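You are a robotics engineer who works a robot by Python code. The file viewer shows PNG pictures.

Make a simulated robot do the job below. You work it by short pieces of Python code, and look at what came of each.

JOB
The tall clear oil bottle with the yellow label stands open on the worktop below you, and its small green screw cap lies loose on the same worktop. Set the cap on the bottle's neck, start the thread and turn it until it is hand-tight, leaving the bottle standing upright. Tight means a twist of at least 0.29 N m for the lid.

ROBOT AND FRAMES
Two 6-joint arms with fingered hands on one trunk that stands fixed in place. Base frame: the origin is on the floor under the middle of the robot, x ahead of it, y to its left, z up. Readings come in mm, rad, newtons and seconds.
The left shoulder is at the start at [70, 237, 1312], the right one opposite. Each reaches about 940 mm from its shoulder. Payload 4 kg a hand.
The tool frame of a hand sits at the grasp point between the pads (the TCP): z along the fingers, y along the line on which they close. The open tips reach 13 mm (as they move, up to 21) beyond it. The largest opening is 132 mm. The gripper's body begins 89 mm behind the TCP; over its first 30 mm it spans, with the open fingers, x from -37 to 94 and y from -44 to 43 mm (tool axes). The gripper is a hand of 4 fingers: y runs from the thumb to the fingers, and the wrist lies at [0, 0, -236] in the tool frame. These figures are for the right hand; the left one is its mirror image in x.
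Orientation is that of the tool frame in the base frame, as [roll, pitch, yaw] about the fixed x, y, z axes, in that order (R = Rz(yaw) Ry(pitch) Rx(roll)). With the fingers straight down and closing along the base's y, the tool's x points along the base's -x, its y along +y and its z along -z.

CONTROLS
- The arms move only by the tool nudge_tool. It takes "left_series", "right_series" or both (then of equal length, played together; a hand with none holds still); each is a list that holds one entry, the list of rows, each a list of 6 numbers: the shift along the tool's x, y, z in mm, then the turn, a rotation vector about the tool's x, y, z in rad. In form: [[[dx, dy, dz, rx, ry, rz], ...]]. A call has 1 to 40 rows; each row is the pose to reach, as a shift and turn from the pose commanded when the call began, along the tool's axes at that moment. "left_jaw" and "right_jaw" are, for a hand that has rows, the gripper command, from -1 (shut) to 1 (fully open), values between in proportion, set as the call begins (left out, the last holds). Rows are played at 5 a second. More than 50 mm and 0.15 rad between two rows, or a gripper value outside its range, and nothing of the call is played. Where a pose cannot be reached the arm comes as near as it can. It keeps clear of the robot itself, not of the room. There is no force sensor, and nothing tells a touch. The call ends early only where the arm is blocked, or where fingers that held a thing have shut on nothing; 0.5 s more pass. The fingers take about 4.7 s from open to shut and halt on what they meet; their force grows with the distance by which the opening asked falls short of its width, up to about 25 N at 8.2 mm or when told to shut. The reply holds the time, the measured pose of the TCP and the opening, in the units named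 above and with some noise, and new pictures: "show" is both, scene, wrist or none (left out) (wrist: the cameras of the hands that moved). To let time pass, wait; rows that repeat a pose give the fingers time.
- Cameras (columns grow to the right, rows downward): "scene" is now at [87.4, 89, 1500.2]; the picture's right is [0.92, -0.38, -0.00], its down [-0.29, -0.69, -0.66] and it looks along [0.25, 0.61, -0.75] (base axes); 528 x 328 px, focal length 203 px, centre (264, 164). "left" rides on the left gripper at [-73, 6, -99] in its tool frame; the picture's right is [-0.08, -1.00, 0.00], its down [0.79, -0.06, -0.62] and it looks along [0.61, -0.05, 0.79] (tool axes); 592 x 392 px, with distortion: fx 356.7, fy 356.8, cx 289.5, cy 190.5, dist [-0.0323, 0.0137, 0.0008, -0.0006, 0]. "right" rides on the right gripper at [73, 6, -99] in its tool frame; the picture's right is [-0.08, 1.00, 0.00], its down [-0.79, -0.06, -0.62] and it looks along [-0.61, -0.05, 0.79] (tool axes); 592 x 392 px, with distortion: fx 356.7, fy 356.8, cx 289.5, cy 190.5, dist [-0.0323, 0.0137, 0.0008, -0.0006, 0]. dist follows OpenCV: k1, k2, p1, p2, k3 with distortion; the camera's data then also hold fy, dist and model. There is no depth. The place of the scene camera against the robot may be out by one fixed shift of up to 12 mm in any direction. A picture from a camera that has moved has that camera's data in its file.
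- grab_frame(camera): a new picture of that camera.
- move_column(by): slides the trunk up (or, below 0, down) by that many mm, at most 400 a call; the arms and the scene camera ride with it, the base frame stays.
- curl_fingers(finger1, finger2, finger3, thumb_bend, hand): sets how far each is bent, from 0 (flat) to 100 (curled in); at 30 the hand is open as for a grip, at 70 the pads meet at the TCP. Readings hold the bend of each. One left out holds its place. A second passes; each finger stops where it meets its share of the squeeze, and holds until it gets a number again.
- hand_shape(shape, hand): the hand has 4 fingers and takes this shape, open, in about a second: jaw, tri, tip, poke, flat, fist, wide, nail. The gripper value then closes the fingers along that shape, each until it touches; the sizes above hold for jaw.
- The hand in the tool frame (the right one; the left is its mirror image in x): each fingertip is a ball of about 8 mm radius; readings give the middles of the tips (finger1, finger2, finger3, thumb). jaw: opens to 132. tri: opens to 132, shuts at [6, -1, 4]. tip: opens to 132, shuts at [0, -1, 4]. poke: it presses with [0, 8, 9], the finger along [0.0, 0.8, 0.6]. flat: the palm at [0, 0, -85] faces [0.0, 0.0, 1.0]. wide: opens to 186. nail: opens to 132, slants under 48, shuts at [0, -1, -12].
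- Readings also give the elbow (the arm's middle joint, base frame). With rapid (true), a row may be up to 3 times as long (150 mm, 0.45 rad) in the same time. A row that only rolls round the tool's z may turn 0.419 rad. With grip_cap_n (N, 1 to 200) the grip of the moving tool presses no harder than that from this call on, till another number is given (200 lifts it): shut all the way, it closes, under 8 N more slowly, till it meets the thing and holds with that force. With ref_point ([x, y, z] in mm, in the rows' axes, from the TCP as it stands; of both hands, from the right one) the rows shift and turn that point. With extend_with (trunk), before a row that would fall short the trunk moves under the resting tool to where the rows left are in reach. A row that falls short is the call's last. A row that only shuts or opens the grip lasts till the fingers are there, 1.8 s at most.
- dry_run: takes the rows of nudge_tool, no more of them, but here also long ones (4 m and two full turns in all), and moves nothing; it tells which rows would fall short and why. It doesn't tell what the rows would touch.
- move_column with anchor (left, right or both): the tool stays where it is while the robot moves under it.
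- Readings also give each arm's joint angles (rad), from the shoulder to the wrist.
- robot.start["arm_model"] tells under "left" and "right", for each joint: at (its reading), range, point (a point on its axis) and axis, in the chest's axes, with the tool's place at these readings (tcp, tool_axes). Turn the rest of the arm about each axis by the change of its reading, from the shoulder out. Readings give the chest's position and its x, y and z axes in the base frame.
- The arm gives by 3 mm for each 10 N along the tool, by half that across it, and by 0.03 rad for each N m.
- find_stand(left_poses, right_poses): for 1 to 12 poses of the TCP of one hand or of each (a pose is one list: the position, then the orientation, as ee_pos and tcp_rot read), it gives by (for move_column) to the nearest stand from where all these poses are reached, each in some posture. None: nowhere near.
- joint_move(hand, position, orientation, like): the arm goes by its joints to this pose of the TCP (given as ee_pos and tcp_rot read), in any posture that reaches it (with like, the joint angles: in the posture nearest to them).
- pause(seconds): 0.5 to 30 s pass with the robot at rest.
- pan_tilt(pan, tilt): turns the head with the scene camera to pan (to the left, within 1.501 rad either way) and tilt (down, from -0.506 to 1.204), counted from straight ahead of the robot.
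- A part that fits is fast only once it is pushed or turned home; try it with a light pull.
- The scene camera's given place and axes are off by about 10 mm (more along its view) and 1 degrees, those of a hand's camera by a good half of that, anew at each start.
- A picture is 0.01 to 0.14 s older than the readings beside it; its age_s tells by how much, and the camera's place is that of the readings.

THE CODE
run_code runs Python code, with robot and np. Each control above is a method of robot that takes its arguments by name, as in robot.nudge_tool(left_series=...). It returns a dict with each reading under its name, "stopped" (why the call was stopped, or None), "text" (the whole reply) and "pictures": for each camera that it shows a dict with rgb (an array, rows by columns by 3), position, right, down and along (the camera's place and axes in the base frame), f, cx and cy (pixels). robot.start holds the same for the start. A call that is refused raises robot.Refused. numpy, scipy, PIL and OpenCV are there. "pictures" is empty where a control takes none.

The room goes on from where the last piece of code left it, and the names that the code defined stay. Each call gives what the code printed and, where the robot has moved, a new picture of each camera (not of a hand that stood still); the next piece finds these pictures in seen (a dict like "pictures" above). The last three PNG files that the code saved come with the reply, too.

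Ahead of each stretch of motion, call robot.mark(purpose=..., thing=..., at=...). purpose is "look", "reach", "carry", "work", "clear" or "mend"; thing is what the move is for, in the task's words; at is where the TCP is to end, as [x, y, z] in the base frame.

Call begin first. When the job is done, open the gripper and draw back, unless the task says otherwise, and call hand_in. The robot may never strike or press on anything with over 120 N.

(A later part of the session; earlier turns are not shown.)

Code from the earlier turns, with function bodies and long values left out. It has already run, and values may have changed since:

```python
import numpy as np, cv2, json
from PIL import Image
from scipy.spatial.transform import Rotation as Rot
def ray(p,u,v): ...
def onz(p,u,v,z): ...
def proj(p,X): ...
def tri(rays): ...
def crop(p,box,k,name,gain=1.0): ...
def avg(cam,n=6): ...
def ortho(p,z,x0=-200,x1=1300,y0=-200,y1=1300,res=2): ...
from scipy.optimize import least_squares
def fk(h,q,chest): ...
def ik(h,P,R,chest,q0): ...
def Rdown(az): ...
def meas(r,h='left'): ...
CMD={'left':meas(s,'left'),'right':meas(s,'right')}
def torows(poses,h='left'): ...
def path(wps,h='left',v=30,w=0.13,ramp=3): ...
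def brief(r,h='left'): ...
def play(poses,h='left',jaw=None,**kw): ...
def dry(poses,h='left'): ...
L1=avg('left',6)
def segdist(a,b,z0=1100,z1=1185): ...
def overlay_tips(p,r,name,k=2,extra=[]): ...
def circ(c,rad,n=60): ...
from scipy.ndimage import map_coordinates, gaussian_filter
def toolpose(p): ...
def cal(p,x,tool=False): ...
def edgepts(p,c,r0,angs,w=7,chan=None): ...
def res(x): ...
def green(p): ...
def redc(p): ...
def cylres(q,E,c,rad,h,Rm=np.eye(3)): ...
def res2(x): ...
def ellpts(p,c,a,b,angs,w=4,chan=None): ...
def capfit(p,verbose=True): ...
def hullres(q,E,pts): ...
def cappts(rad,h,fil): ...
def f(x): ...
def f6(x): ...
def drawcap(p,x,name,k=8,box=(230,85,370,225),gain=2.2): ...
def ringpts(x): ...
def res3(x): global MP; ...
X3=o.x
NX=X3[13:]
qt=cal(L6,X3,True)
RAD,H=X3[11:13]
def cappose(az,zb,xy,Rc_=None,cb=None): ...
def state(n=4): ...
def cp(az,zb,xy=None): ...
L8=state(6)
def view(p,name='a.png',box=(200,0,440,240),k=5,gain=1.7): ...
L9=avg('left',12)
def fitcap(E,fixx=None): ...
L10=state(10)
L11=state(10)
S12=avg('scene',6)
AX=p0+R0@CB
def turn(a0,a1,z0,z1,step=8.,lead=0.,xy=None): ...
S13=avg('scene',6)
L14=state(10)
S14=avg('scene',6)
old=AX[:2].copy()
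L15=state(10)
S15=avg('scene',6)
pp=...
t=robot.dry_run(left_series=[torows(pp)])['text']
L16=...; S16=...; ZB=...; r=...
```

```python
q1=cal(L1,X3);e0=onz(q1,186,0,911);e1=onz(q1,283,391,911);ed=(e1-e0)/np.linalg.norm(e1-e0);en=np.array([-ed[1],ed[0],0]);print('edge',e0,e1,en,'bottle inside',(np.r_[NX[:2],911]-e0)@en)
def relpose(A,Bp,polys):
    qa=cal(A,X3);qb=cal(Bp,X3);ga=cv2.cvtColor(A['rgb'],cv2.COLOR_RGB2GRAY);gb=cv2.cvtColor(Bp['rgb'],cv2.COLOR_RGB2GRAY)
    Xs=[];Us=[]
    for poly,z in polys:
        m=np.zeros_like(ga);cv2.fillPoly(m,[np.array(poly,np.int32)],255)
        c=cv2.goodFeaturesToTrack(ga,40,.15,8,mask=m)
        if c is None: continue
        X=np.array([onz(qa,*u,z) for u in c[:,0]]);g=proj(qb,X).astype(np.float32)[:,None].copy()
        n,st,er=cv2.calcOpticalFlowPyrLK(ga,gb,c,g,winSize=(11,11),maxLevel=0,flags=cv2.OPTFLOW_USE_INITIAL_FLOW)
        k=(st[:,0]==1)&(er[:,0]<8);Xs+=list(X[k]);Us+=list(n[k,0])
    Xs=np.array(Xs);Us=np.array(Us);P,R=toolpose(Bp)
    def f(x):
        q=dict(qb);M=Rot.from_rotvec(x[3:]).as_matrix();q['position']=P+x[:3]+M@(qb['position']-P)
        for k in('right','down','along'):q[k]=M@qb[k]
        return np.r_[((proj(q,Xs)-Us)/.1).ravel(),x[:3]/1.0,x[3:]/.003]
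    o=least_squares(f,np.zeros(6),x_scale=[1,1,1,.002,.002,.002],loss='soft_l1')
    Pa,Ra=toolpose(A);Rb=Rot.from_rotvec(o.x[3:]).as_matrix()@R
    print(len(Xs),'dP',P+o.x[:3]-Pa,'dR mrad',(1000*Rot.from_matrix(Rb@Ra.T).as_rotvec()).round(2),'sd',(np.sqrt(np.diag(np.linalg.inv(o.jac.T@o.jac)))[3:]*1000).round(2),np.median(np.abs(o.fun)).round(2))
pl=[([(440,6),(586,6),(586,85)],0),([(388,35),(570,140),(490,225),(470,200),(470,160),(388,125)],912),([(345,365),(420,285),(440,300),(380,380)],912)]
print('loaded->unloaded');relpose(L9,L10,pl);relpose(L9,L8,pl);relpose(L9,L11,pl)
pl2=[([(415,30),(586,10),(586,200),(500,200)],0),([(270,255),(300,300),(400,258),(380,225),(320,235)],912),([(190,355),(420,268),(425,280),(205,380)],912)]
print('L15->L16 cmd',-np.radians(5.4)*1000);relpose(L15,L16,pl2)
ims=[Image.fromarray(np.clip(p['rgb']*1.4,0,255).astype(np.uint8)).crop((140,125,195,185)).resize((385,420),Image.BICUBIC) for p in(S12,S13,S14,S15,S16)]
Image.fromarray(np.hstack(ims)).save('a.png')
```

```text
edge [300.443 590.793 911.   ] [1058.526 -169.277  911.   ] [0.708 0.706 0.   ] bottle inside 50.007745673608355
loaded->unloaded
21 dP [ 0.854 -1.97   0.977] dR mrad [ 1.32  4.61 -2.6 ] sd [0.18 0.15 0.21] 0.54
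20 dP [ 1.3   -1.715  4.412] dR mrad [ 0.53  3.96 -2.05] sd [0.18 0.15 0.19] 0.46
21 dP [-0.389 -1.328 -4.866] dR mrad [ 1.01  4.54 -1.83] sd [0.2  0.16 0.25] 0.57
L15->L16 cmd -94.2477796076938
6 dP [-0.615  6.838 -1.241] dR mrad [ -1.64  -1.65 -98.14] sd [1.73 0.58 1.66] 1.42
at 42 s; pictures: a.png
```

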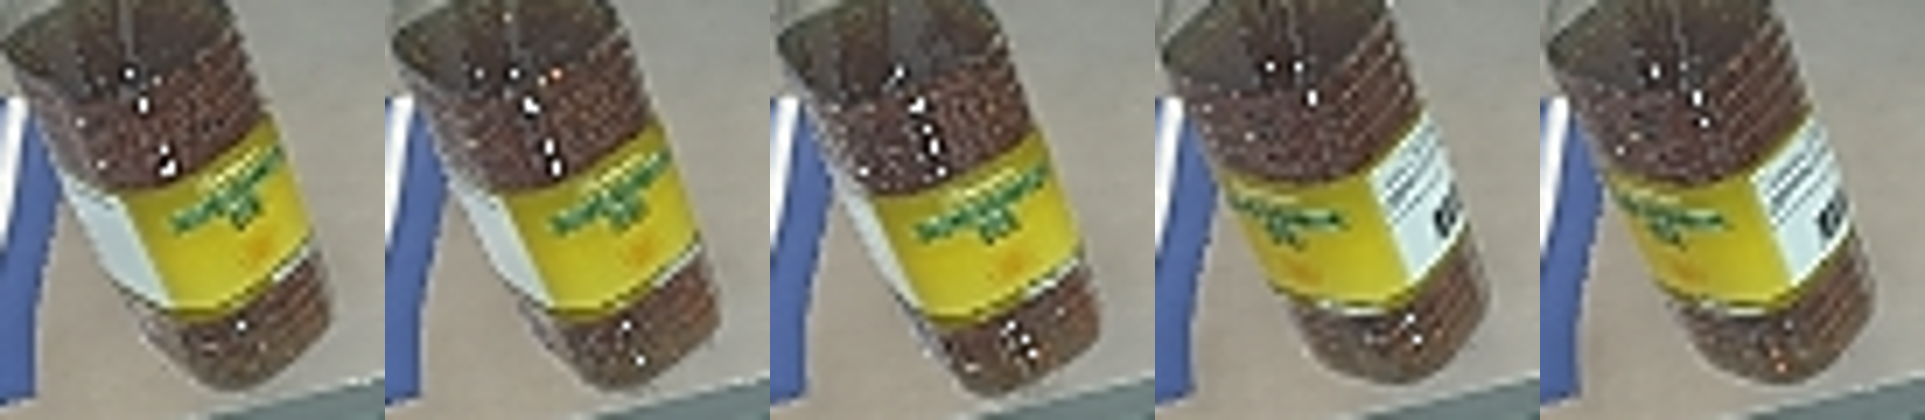

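```python
robot.mark(purpose="clear",thing="small green screw cap",at=[432,528,1180])
p0,R0=CMD['left'];d=np.array([-1.5,-1.0,13.0])
r=play([(p0+d*u,R0) for u in(.2,.55,.85,1)]);L17=state(10)
r=play([CMD['left']]*2,jaw=-0.15);R18=r;L18=state(12);view(L18)
S18=avg('scene',6);crop(S18,(100,40,220,190),8,'c.png',1.3)
crop(L18,(230,85,370,225),8,'b.png',2.0)
```

```text
t 43.2 stopped None
  ee_pos [431.1, 529.6, 1180.6]
  tcp_rot [3.102, 0.015, 1.548]
  width 19.2
  bend [72.0, 59.0, 72.0, 62.0]
  fingertips [[-23.4, 3.5, 4.4], [-0.4, 26.4, 6.1], [23.0, 5.3, 3.6], [0.0, -21.2, 2.3]]
  joint angles [0.143, 1.937, 0.0, 1.784, -1.176, 1.593, -2.965]
  elbow [82.0, 570.6, 1384.5]
  chest [0.3, 0.2, 1251.8]
  err [-1.883  1.357 -0.779] [ 0.005 -0.005  0.002]
  TRUE [ 430.27   527.916 1180.122] err [-2.714 -0.327 -1.257] [ 7.4 -4.9  3.3] cap bottom [ 432.935  527.133 1166.649]
t 45.1 stopped None
  ee_pos [431.0, 529.4, 1180.1]
  tcp_rot [3.103, 0.017, 1.546]
  width 56.8
  bend [53.0, 53.0, 53.0, 53.0]
  fingertips [[-22.7, 36.3, 5.0], [0.4, 37.3, 4.9], [23.8, 36.2, 5.0], [-0.3, -37.9, 3.6]]
  joint angles [0.141, 1.936, 0.0, 1.782, -1.175, 1.595, -2.967]
  elbow [82.2, 569.6, 1383.0]
  chest [0.4, 0.3, 1251.9]
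  err [-1.983  1.157 -1.279] [ 0.003 -0.004  0.   ]
  TRUE [ 430.565  529.251 1180.088] err [-2.418  1.008 -1.291] [ 2.7 -2.2  1.1] cap bottom [ 433.193  528.399 1166.613]
at 45 s; pictures: scene, left, a.png, c.png, b.png
```

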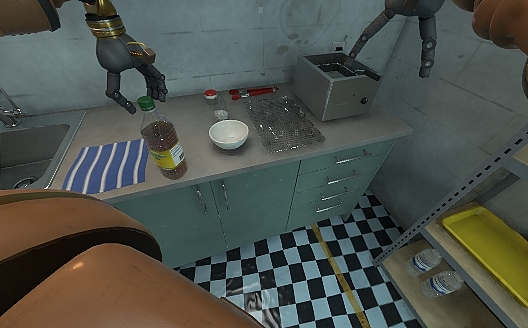

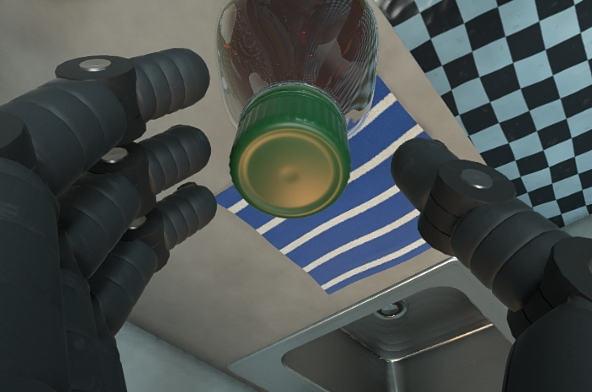

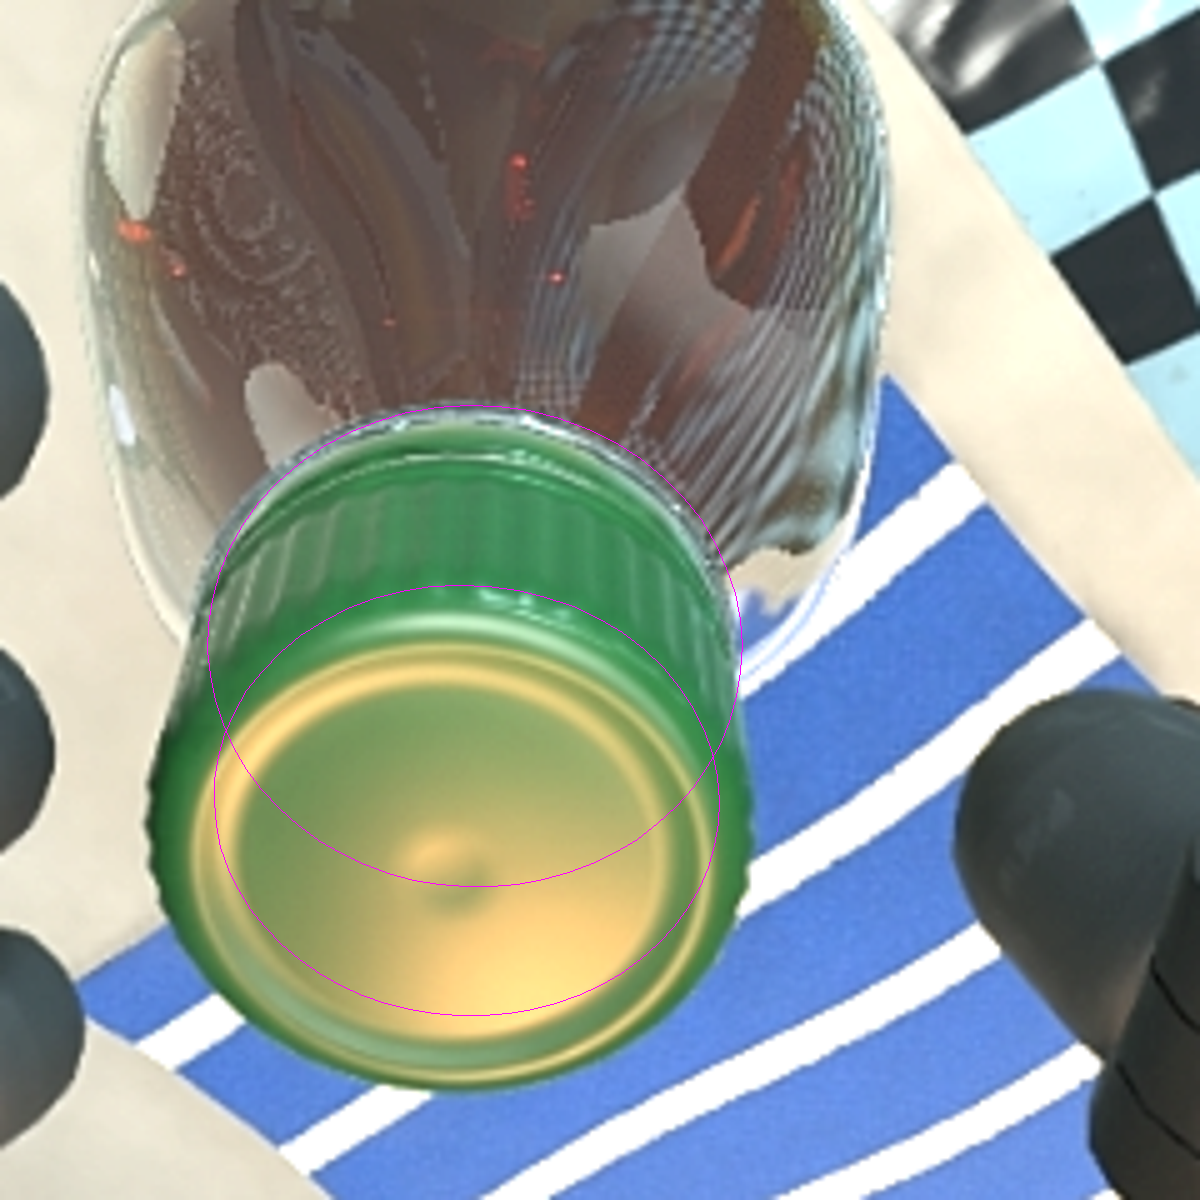

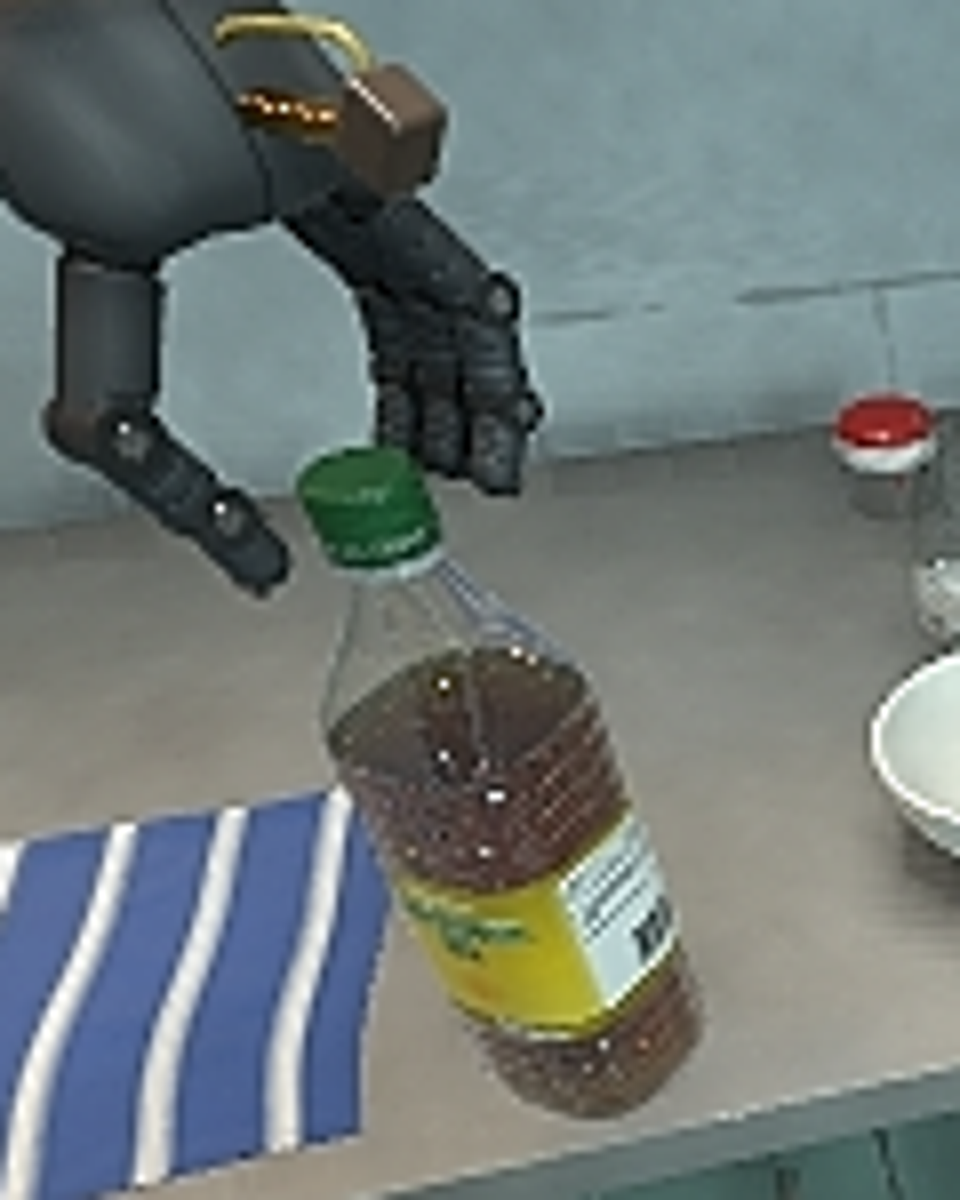

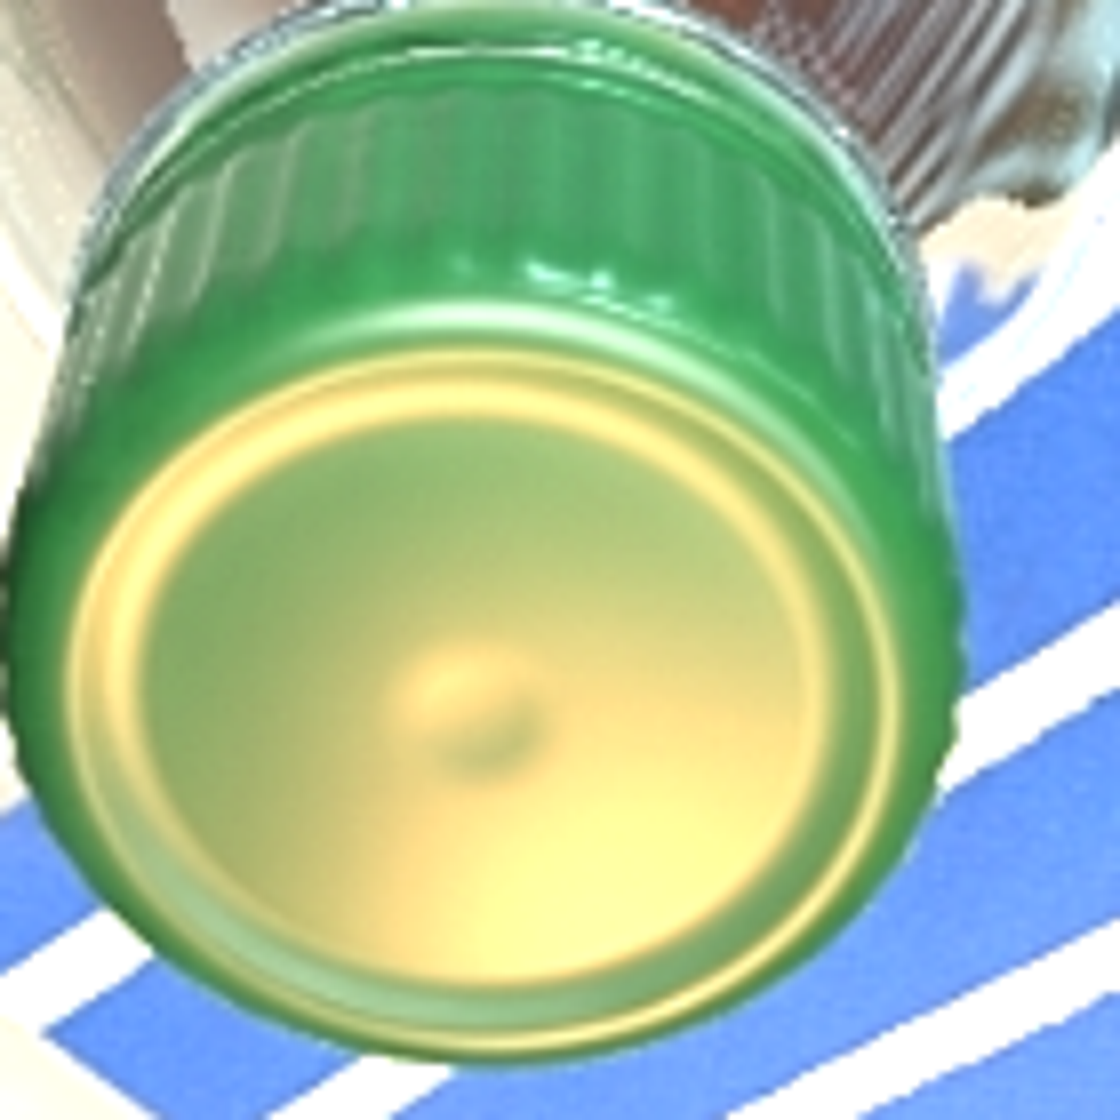

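```python
def relpose2(A,Bp,polys):
    qa=cal(A,X3);qb=cal(Bp,X3)
    def nrm(p):
        g=gaussian_filter(p['rgb'].astype(float).mean(2),1.0);return g
    ga,gb=nrm(A),nrm(Bp);gm=np.hypot(*np.gradient(ga));sets=[]
    for poly,z in polys:
        m=np.zeros(ga.shape,np.uint8);cv2.fillPoly(m,[np.array(poly,np.int32)],1)
        v,u=np.nonzero((m>0)&(gm>4));k=np.random.RandomState(0).permutation(len(u))[:900];u=u[k];v=v[k]
        sets.append((np.array([onz(qa,a,b,z) for a,b in zip(u,v)]),ga[v,u]))
    P,R=toolpose(Bp)
    def f(x):
        q=dict(qb);M=Rot.from_rotvec(x[3:]).as_matrix();q['position']=P+x[:3]+M@(qb['position']-P)
        for k in('right','down','along'):q[k]=M@qb[k]
        o=[]
        for X,I in sets:
            U=proj(q,X);J=map_coordinates(gb,[U[:,1],U[:,0]],order=3,mode='nearest');o.append(((J-J.mean())/J.std()*I.std()+I.mean()-I)/4)
        return np.r_[np.concatenate(o),x[:3]/1.0,x[3:]/.003]
    o=least_squares(f,np.zeros(6),x_scale=[1,1,1,.002,.002,.002],loss='soft_l1')
    Pa,Ra=toolpose(A);Rb=Rot.from_rotvec(o.x[3:]).as_matrix()@R
    print('dP',P+o.x[:3]-Pa,'dR mrad',(1000*Rot.from_matrix(Rb@Ra.T).as_rotvec()).round(2),'sd',(np.sqrt(np.diag(np.linalg.inv(o.jac.T@o.jac)))[3:]*1000).round(2),np.median(np.abs(o.fun)).round(2))
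pl2=[([(425,30),(580,30),(580,195),(520,195)],0),([(285,255),(325,298),(410,258),(385,228),(320,235)],912),([(228,365),(430,266),(434,275),(240,375)],912),([(385,85),(425,135),(400,135),(375,115)],912)]
relpose2(L16,L17,pl2);relpose2(L16,L18,pl2);relpose2(L16,L15,pl2)
relpose2(L9,L10,pl)
E18=np.array([(3,600),(8,720),(50,830),(130,930),(240,1005),(370,1050),(500,1065),(630,1052),(760,1000),(870,910),(940,790),(966,660),(960,560)])/8+[230,85]-.5
P,R=toolpose(L18)
o=least_squares(lambda x:hullres(qt,E18,cappts(RAD,H,2.0)@R+x[:3]),[.1,.1,-4]);print(o.x,o.fun.round(1),P+R@o.x,CMD['left'][0]+CMD['left'][1]@o.x);CT18=o.x
```

```text
dP [-2.419 -2.485  1.536] dR mrad [ -1.49   4.6  -11.45] sd [0.06 0.03 0.09] 0.42
dP [0.082 0.407 1.289] dR mrad [ -7.35   8.24 -11.57] sd [0.06 0.03 0.08] 0.28
dP [0.837 0.391 0.969] dR mrad [-5.81  4.38 96.25] sd [0.07 0.04 0.08] 0.47
dP [ 0.817 -1.884  0.778] dR mrad [ 1.43  4.58 -2.33] sd [0.05 0.03 0.08] 0.12
[-0.774  4.709 -6.515] [-0.1  0.1  0.1  0.1 -0.1 -0.3 -0.1  0.3  0.3  0.  -0.3 -0.3  0.4] [ 435.011  528.487 1186.786] [ 437.444  527.492 1188.069]
at 45 s; pictures: none, as the robot has not moved
```

```python
robot.mark(purpose="reach",thing="small green screw cap",at=[433,526,1192])
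TOP=CMD['left'][0]+CMD['left'][1]@CT18
Rc2=Rot.from_rotvec([.03,0,0]).as_matrix();CT2=np.array([-0.5,2.2,5.5])
def tp(az,d=(0,0,0)):
    c=TOP+d;return cappose(az,c[2],c[:2],Rc2,CT2)
pp=path([tp(160)],w=0.145,ramp=2);print(len(pp))
r=play(pp);R19=r;L19=state(10)
crop(L19,(230,65,370,205),8,'b.png',2.4)
overlay_tips(cal(L19,X3),r,'a.png')
```

```text
10
t 47.8 stopped None
  ee_pos [436.0, 524.5, 1191.9]
  tcp_rot [3.114, 0.001, 2.793]
  width 56.5
  bend [53.0, 53.0, 53.0, 53.0]
  fingertips [[-22.7, 36.3, 5.0], [0.4, 37.3, 4.9], [23.8, 36.2, 5.0], [-0.3, -37.9, 3.6]]
  joint angles [0.058, 2.075, 0.0, 1.766, -1.093, 1.527, -1.747]
  elbow [93.1, 549.9, 1424.6]
  chest [0.3, 0.1, 1251.9]
  err [-0.165 -0.941 -1.601] [-0.003 -0.     0.   ]
  TRUE [ 435.67   526.073 1192.487] err [-0.496  0.632 -1.014] [-0.2 -1.  -1.5] cap bottom [ 437.081  528.276 1178.982]
at 48 s; pictures: scene, left, b.png, a.png
```

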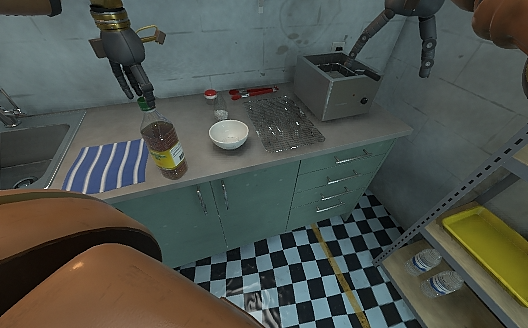

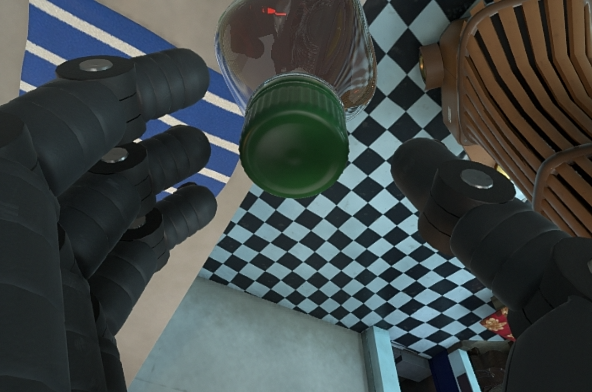

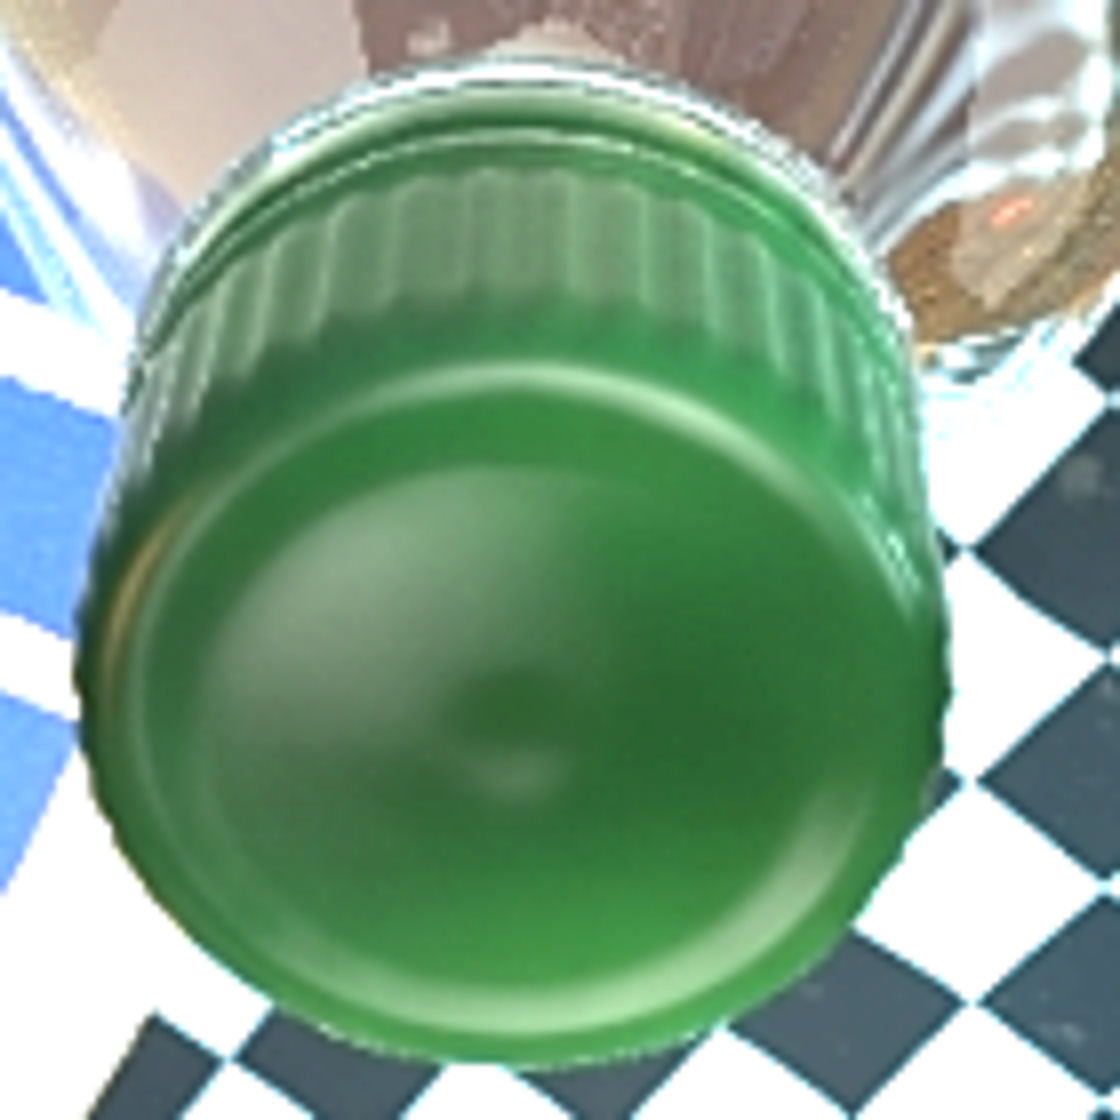

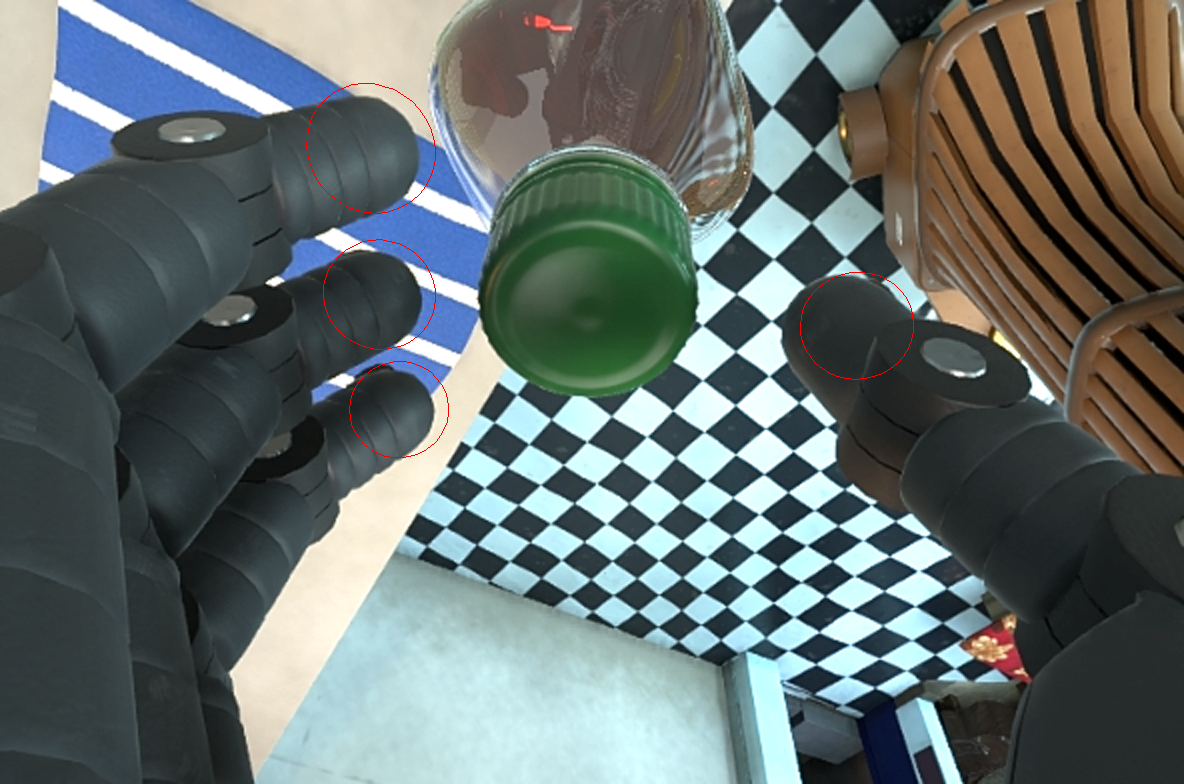

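```python
E19=np.array([(82,610),(75,700),(100,815),(165,915),(270,1000),(390,1050),(530,1070),(660,1050),(780,993),(870,905),(930,790),(950,690),(943,590)])/8+[230,65]-.5
P,R=toolpose(L19)
o=least_squares(lambda x:hullres(qt,E19,cappts(RAD,H,2.0)@R+x[:3]),[.1,.1,4]);print(o.x,o.fun.round(1),P+R@o.x,CMD['left'][0]+CMD['left'][1]@o.x,TOP);CT19=o.x
```

```text
[1.118 3.372 5.705] [-0.1 -0.   0.2 -0.1 -0.2 -0.2  0.3  0.4  0.2 -0.4 -0.5 -0.1  0.6] [ 435.841  529.782 1186.885] [ 436.326  529.151 1187.899] [ 437.444  527.492 1188.069]
at 48 s; pictures: none, as the robot has not moved
```

```python
TOP=CMD['left'][0]+CMD['left'][1]@CT19;CT2=np.array([-0.3,2.2,5.2])
r=play([tp(160)]*3,jaw=-1);R20=r;L20=state(10)
crop(L20,(200,45,420,245),5,'b.png',2.4)
S20=avg('scene',6);crop(S20,(100,40,220,190),8,'c.png',1.3)
```

```text
t 48.9 stopped None
  ee_pos [434.3, 528.4, 1193.6]
  tcp_rot [3.114, 0.001, 2.793]
  width 31.6
  bend [61.0, 59.0, 61.0, 60.0]
  fingertips [[-23.2, 22.5, 4.6], [0.2, 26.1, 4.6], [22.4, 23.0, 4.2], [1.0, -25.5, 2.6]]
  joint angles [0.065, 2.068, 0.0, 1.765, -1.1, 1.536, -1.749]
  elbow [90.6, 551.5, 1424.0]
  chest [0.3, 0.4, 1251.9]
  err [-0.938  1.359  0.569] [-0.003 -0.     0.   ]
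  TRUE [ 435.548  526.449 1191.851] err [ 0.31  -0.592 -1.179] [-0.  -1.5  2. ] cap bottom [ 436.959  528.658 1178.348]
at 49 s; pictures: scene, left, b.png, c.png
```

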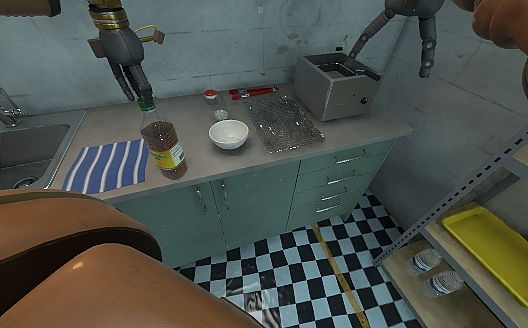

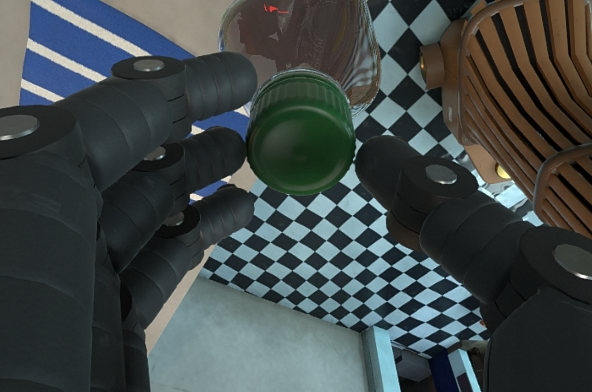

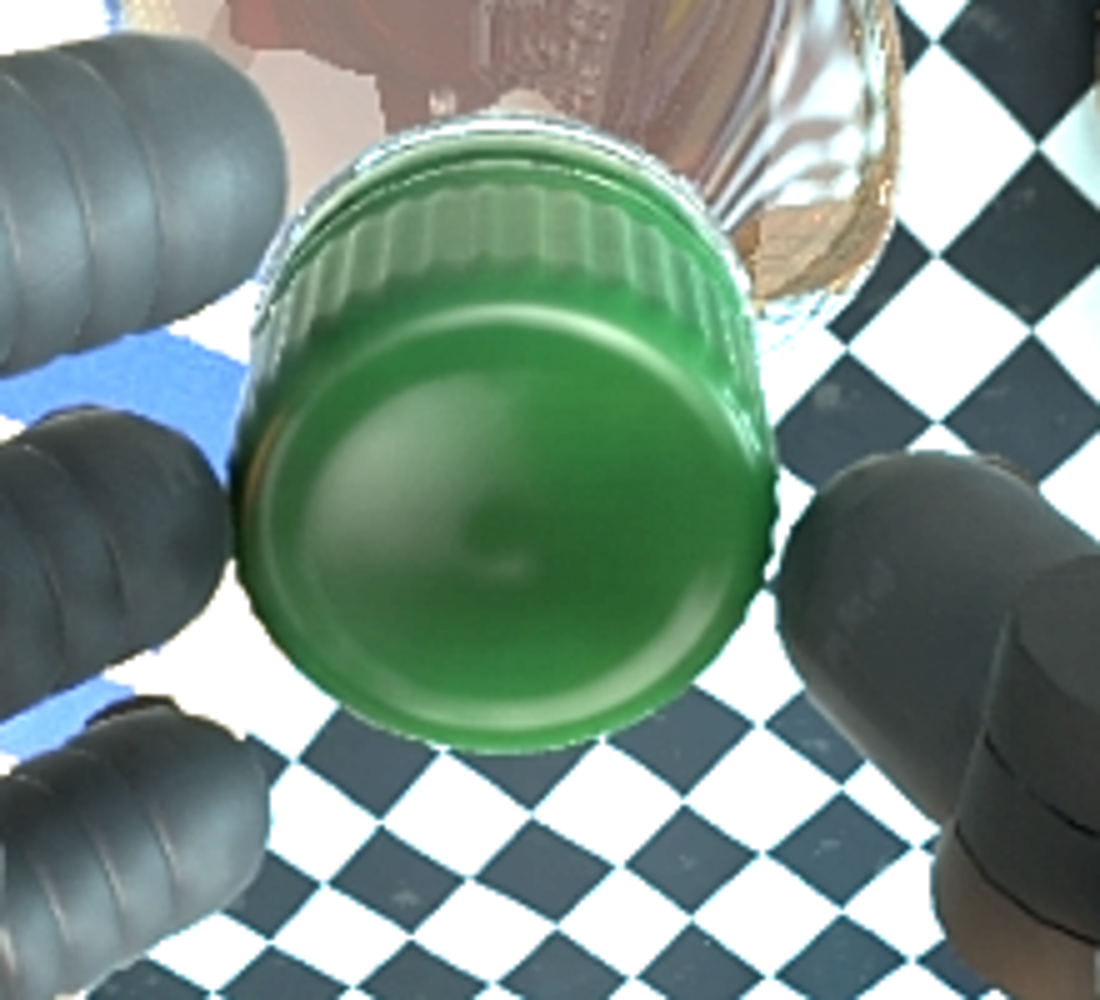

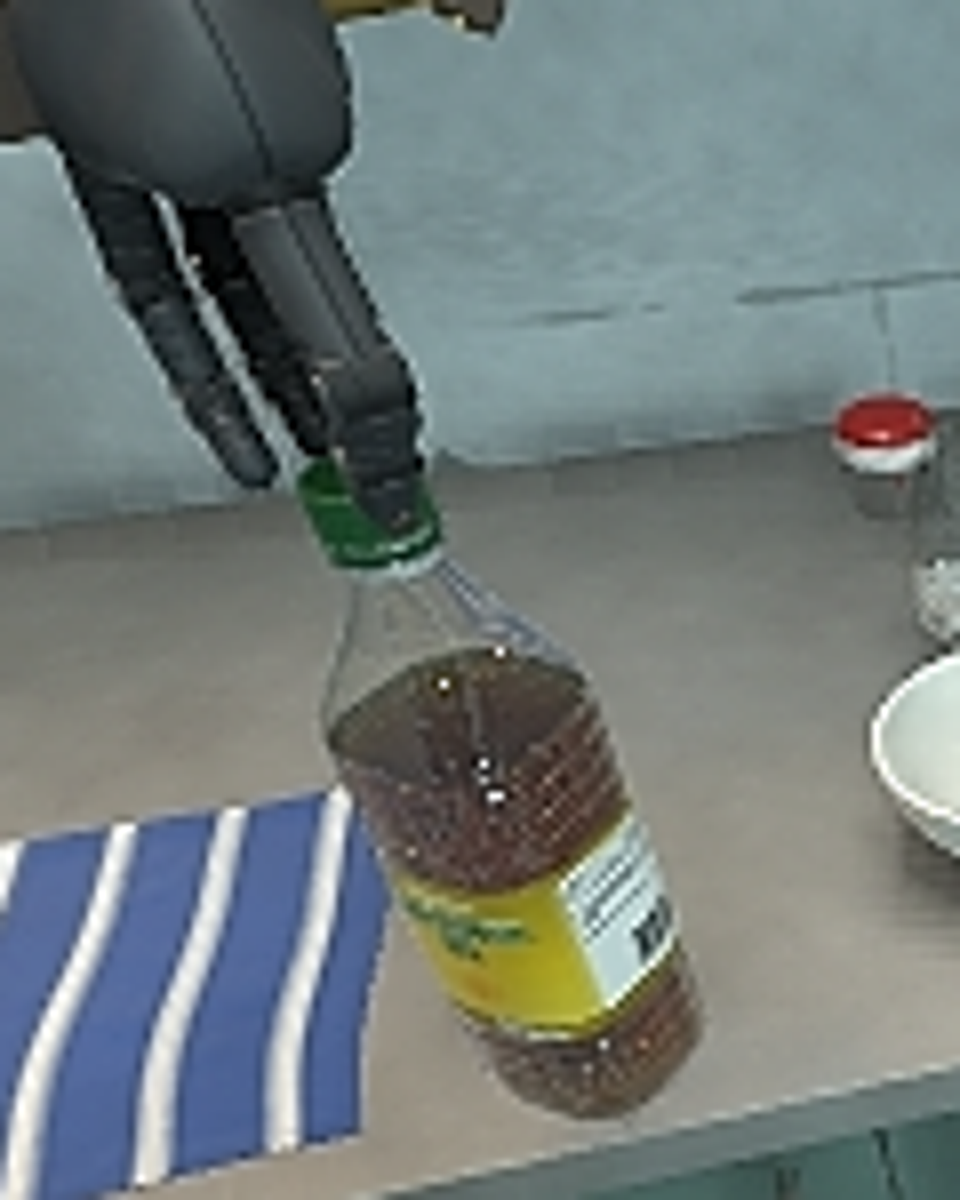

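```python
r=robot.pause(seconds=0.5);brief(r);R20=r;L20=state(10)
crop(L20,(200,45,420,245),5,'b.png',2.4)
S20=avg('scene',6);crop(S20,(100,40,220,190),8,'c.png',1.3)
```

```text
t 49.4 stopped None
  ee_pos [434.0, 528.5, 1193.2]
  tcp_rot [3.114, 0.001, 2.793]
  width 27.6
  bend [66.0, 58.0, 66.0, 60.0]
  fingertips [[-22.7, 14.1, 5.1], [-0.3, 27.3, 4.6], [22.8, 15.3, 4.3], [0.3, -26.3, 3.4]]
  joint angles [0.066, 2.065, 0.0, 1.765, -1.101, 1.539, -1.747]
  elbow [89.0, 551.5, 1423.6]
  chest [0.4, 0.3, 1251.9]
  err [-1.238  1.459  0.169] [-0.003 -0.     0.   ]
  TRUE [ 435.318  526.493 1191.46 ] err [ 0.08  -0.548 -1.571] [-0.8 -1.1  1.7] cap bottom [ 436.725  528.691 1177.954]
at 49 s; pictures: scene, left, b.png, c.png
```

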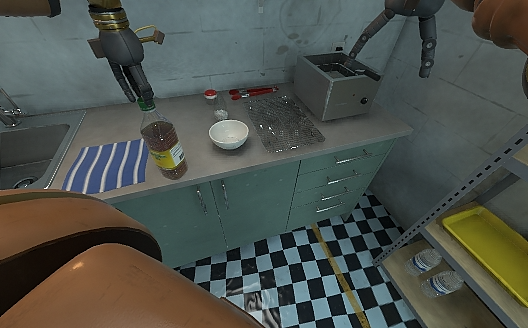

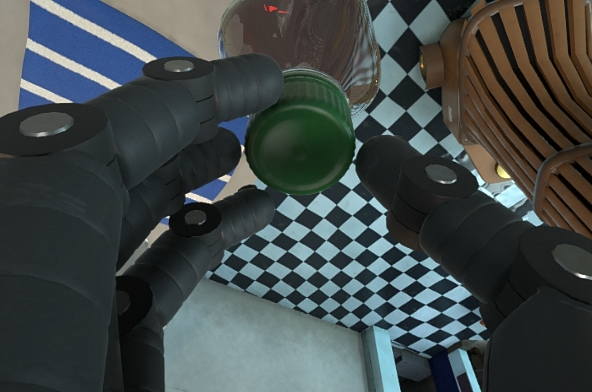

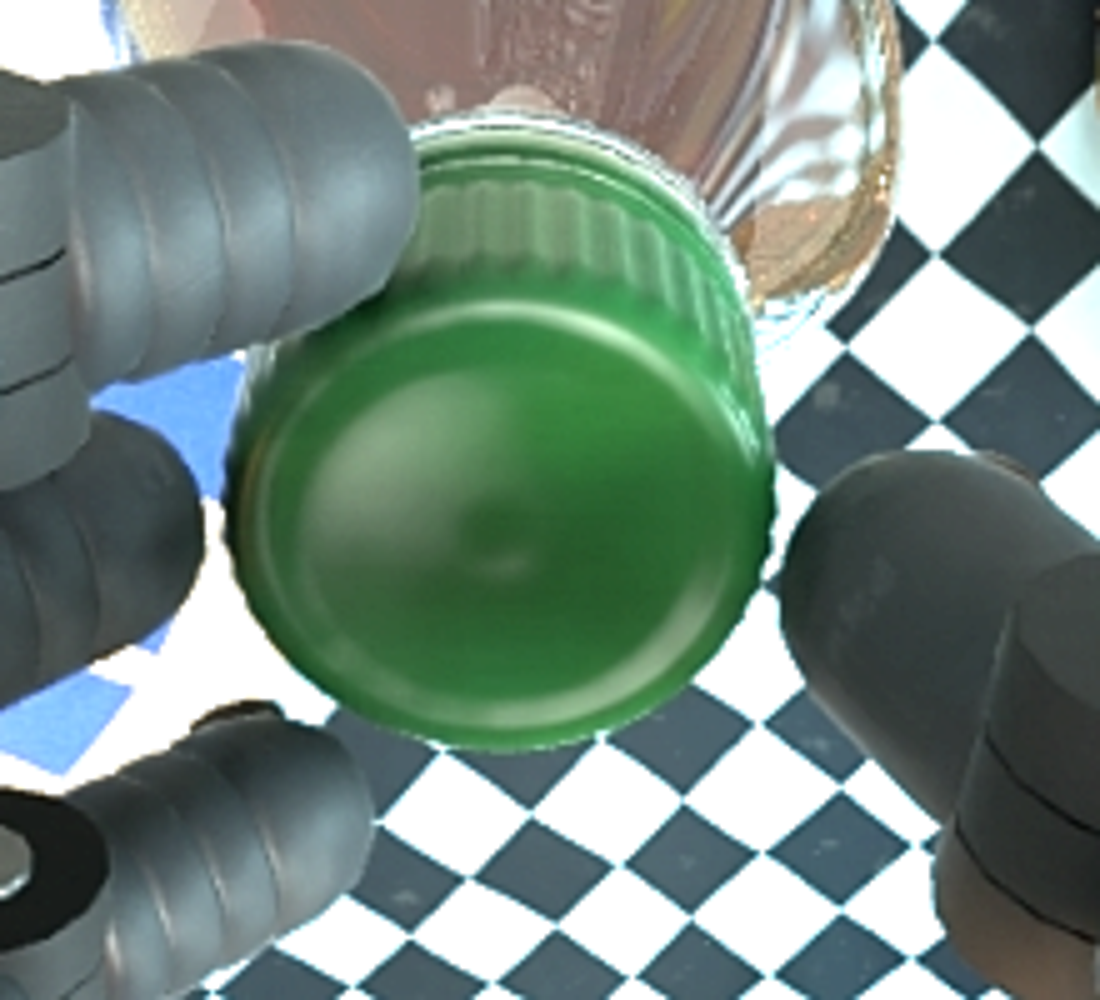

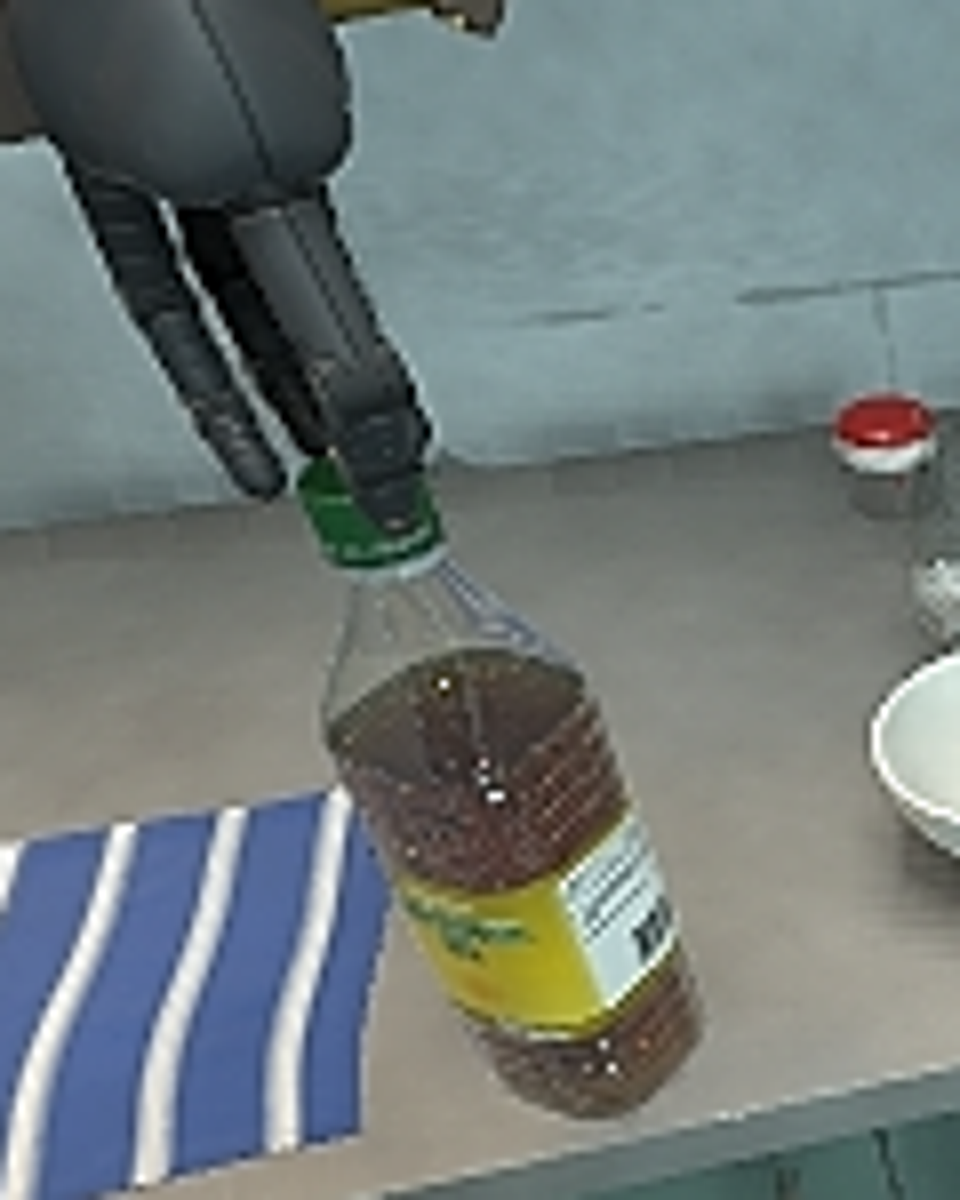

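```python
CT2=np.array([-0.3,2.2,4.2])
r=play([tp(160)]*6,jaw=-1);R20=r;L20=state(10)
crop(L20,(200,45,420,245),5,'b.png',2.4)
S20=avg('scene',6);crop(S20,(100,40,220,190),8,'c.png',1.3)
```

```text
t 50.8 stopped None
  ee_pos [432.9, 526.4, 1191.2]
  tcp_rot [3.114, 0.0, 2.793]
  width 21.6
  bend [70.0, 60.0, 72.0, 61.0]
  fingertips [[-22.1, 8.2, 4.9], [0.1, 24.7, 4.4], [23.2, 5.9, 3.3], [0.0, -22.3, 2.8]]
  joint angles [0.066, 2.059, 0.0, 1.768, -1.105, 1.541, -1.744]
  elbow [89.5, 552.8, 1421.4]
  chest [0.4, 0.1, 1251.9]
  err [-2.349 -0.669 -0.831] [-0.002  0.001  0.   ]
  TRUE [ 434.427  527.635 1191.553] err [-0.821  0.566 -0.478] [-2.   2.   0.8] cap bottom [ 435.793  529.815 1178.04 ]
at 51 s; pictures: scene, left, b.png, c.png
```

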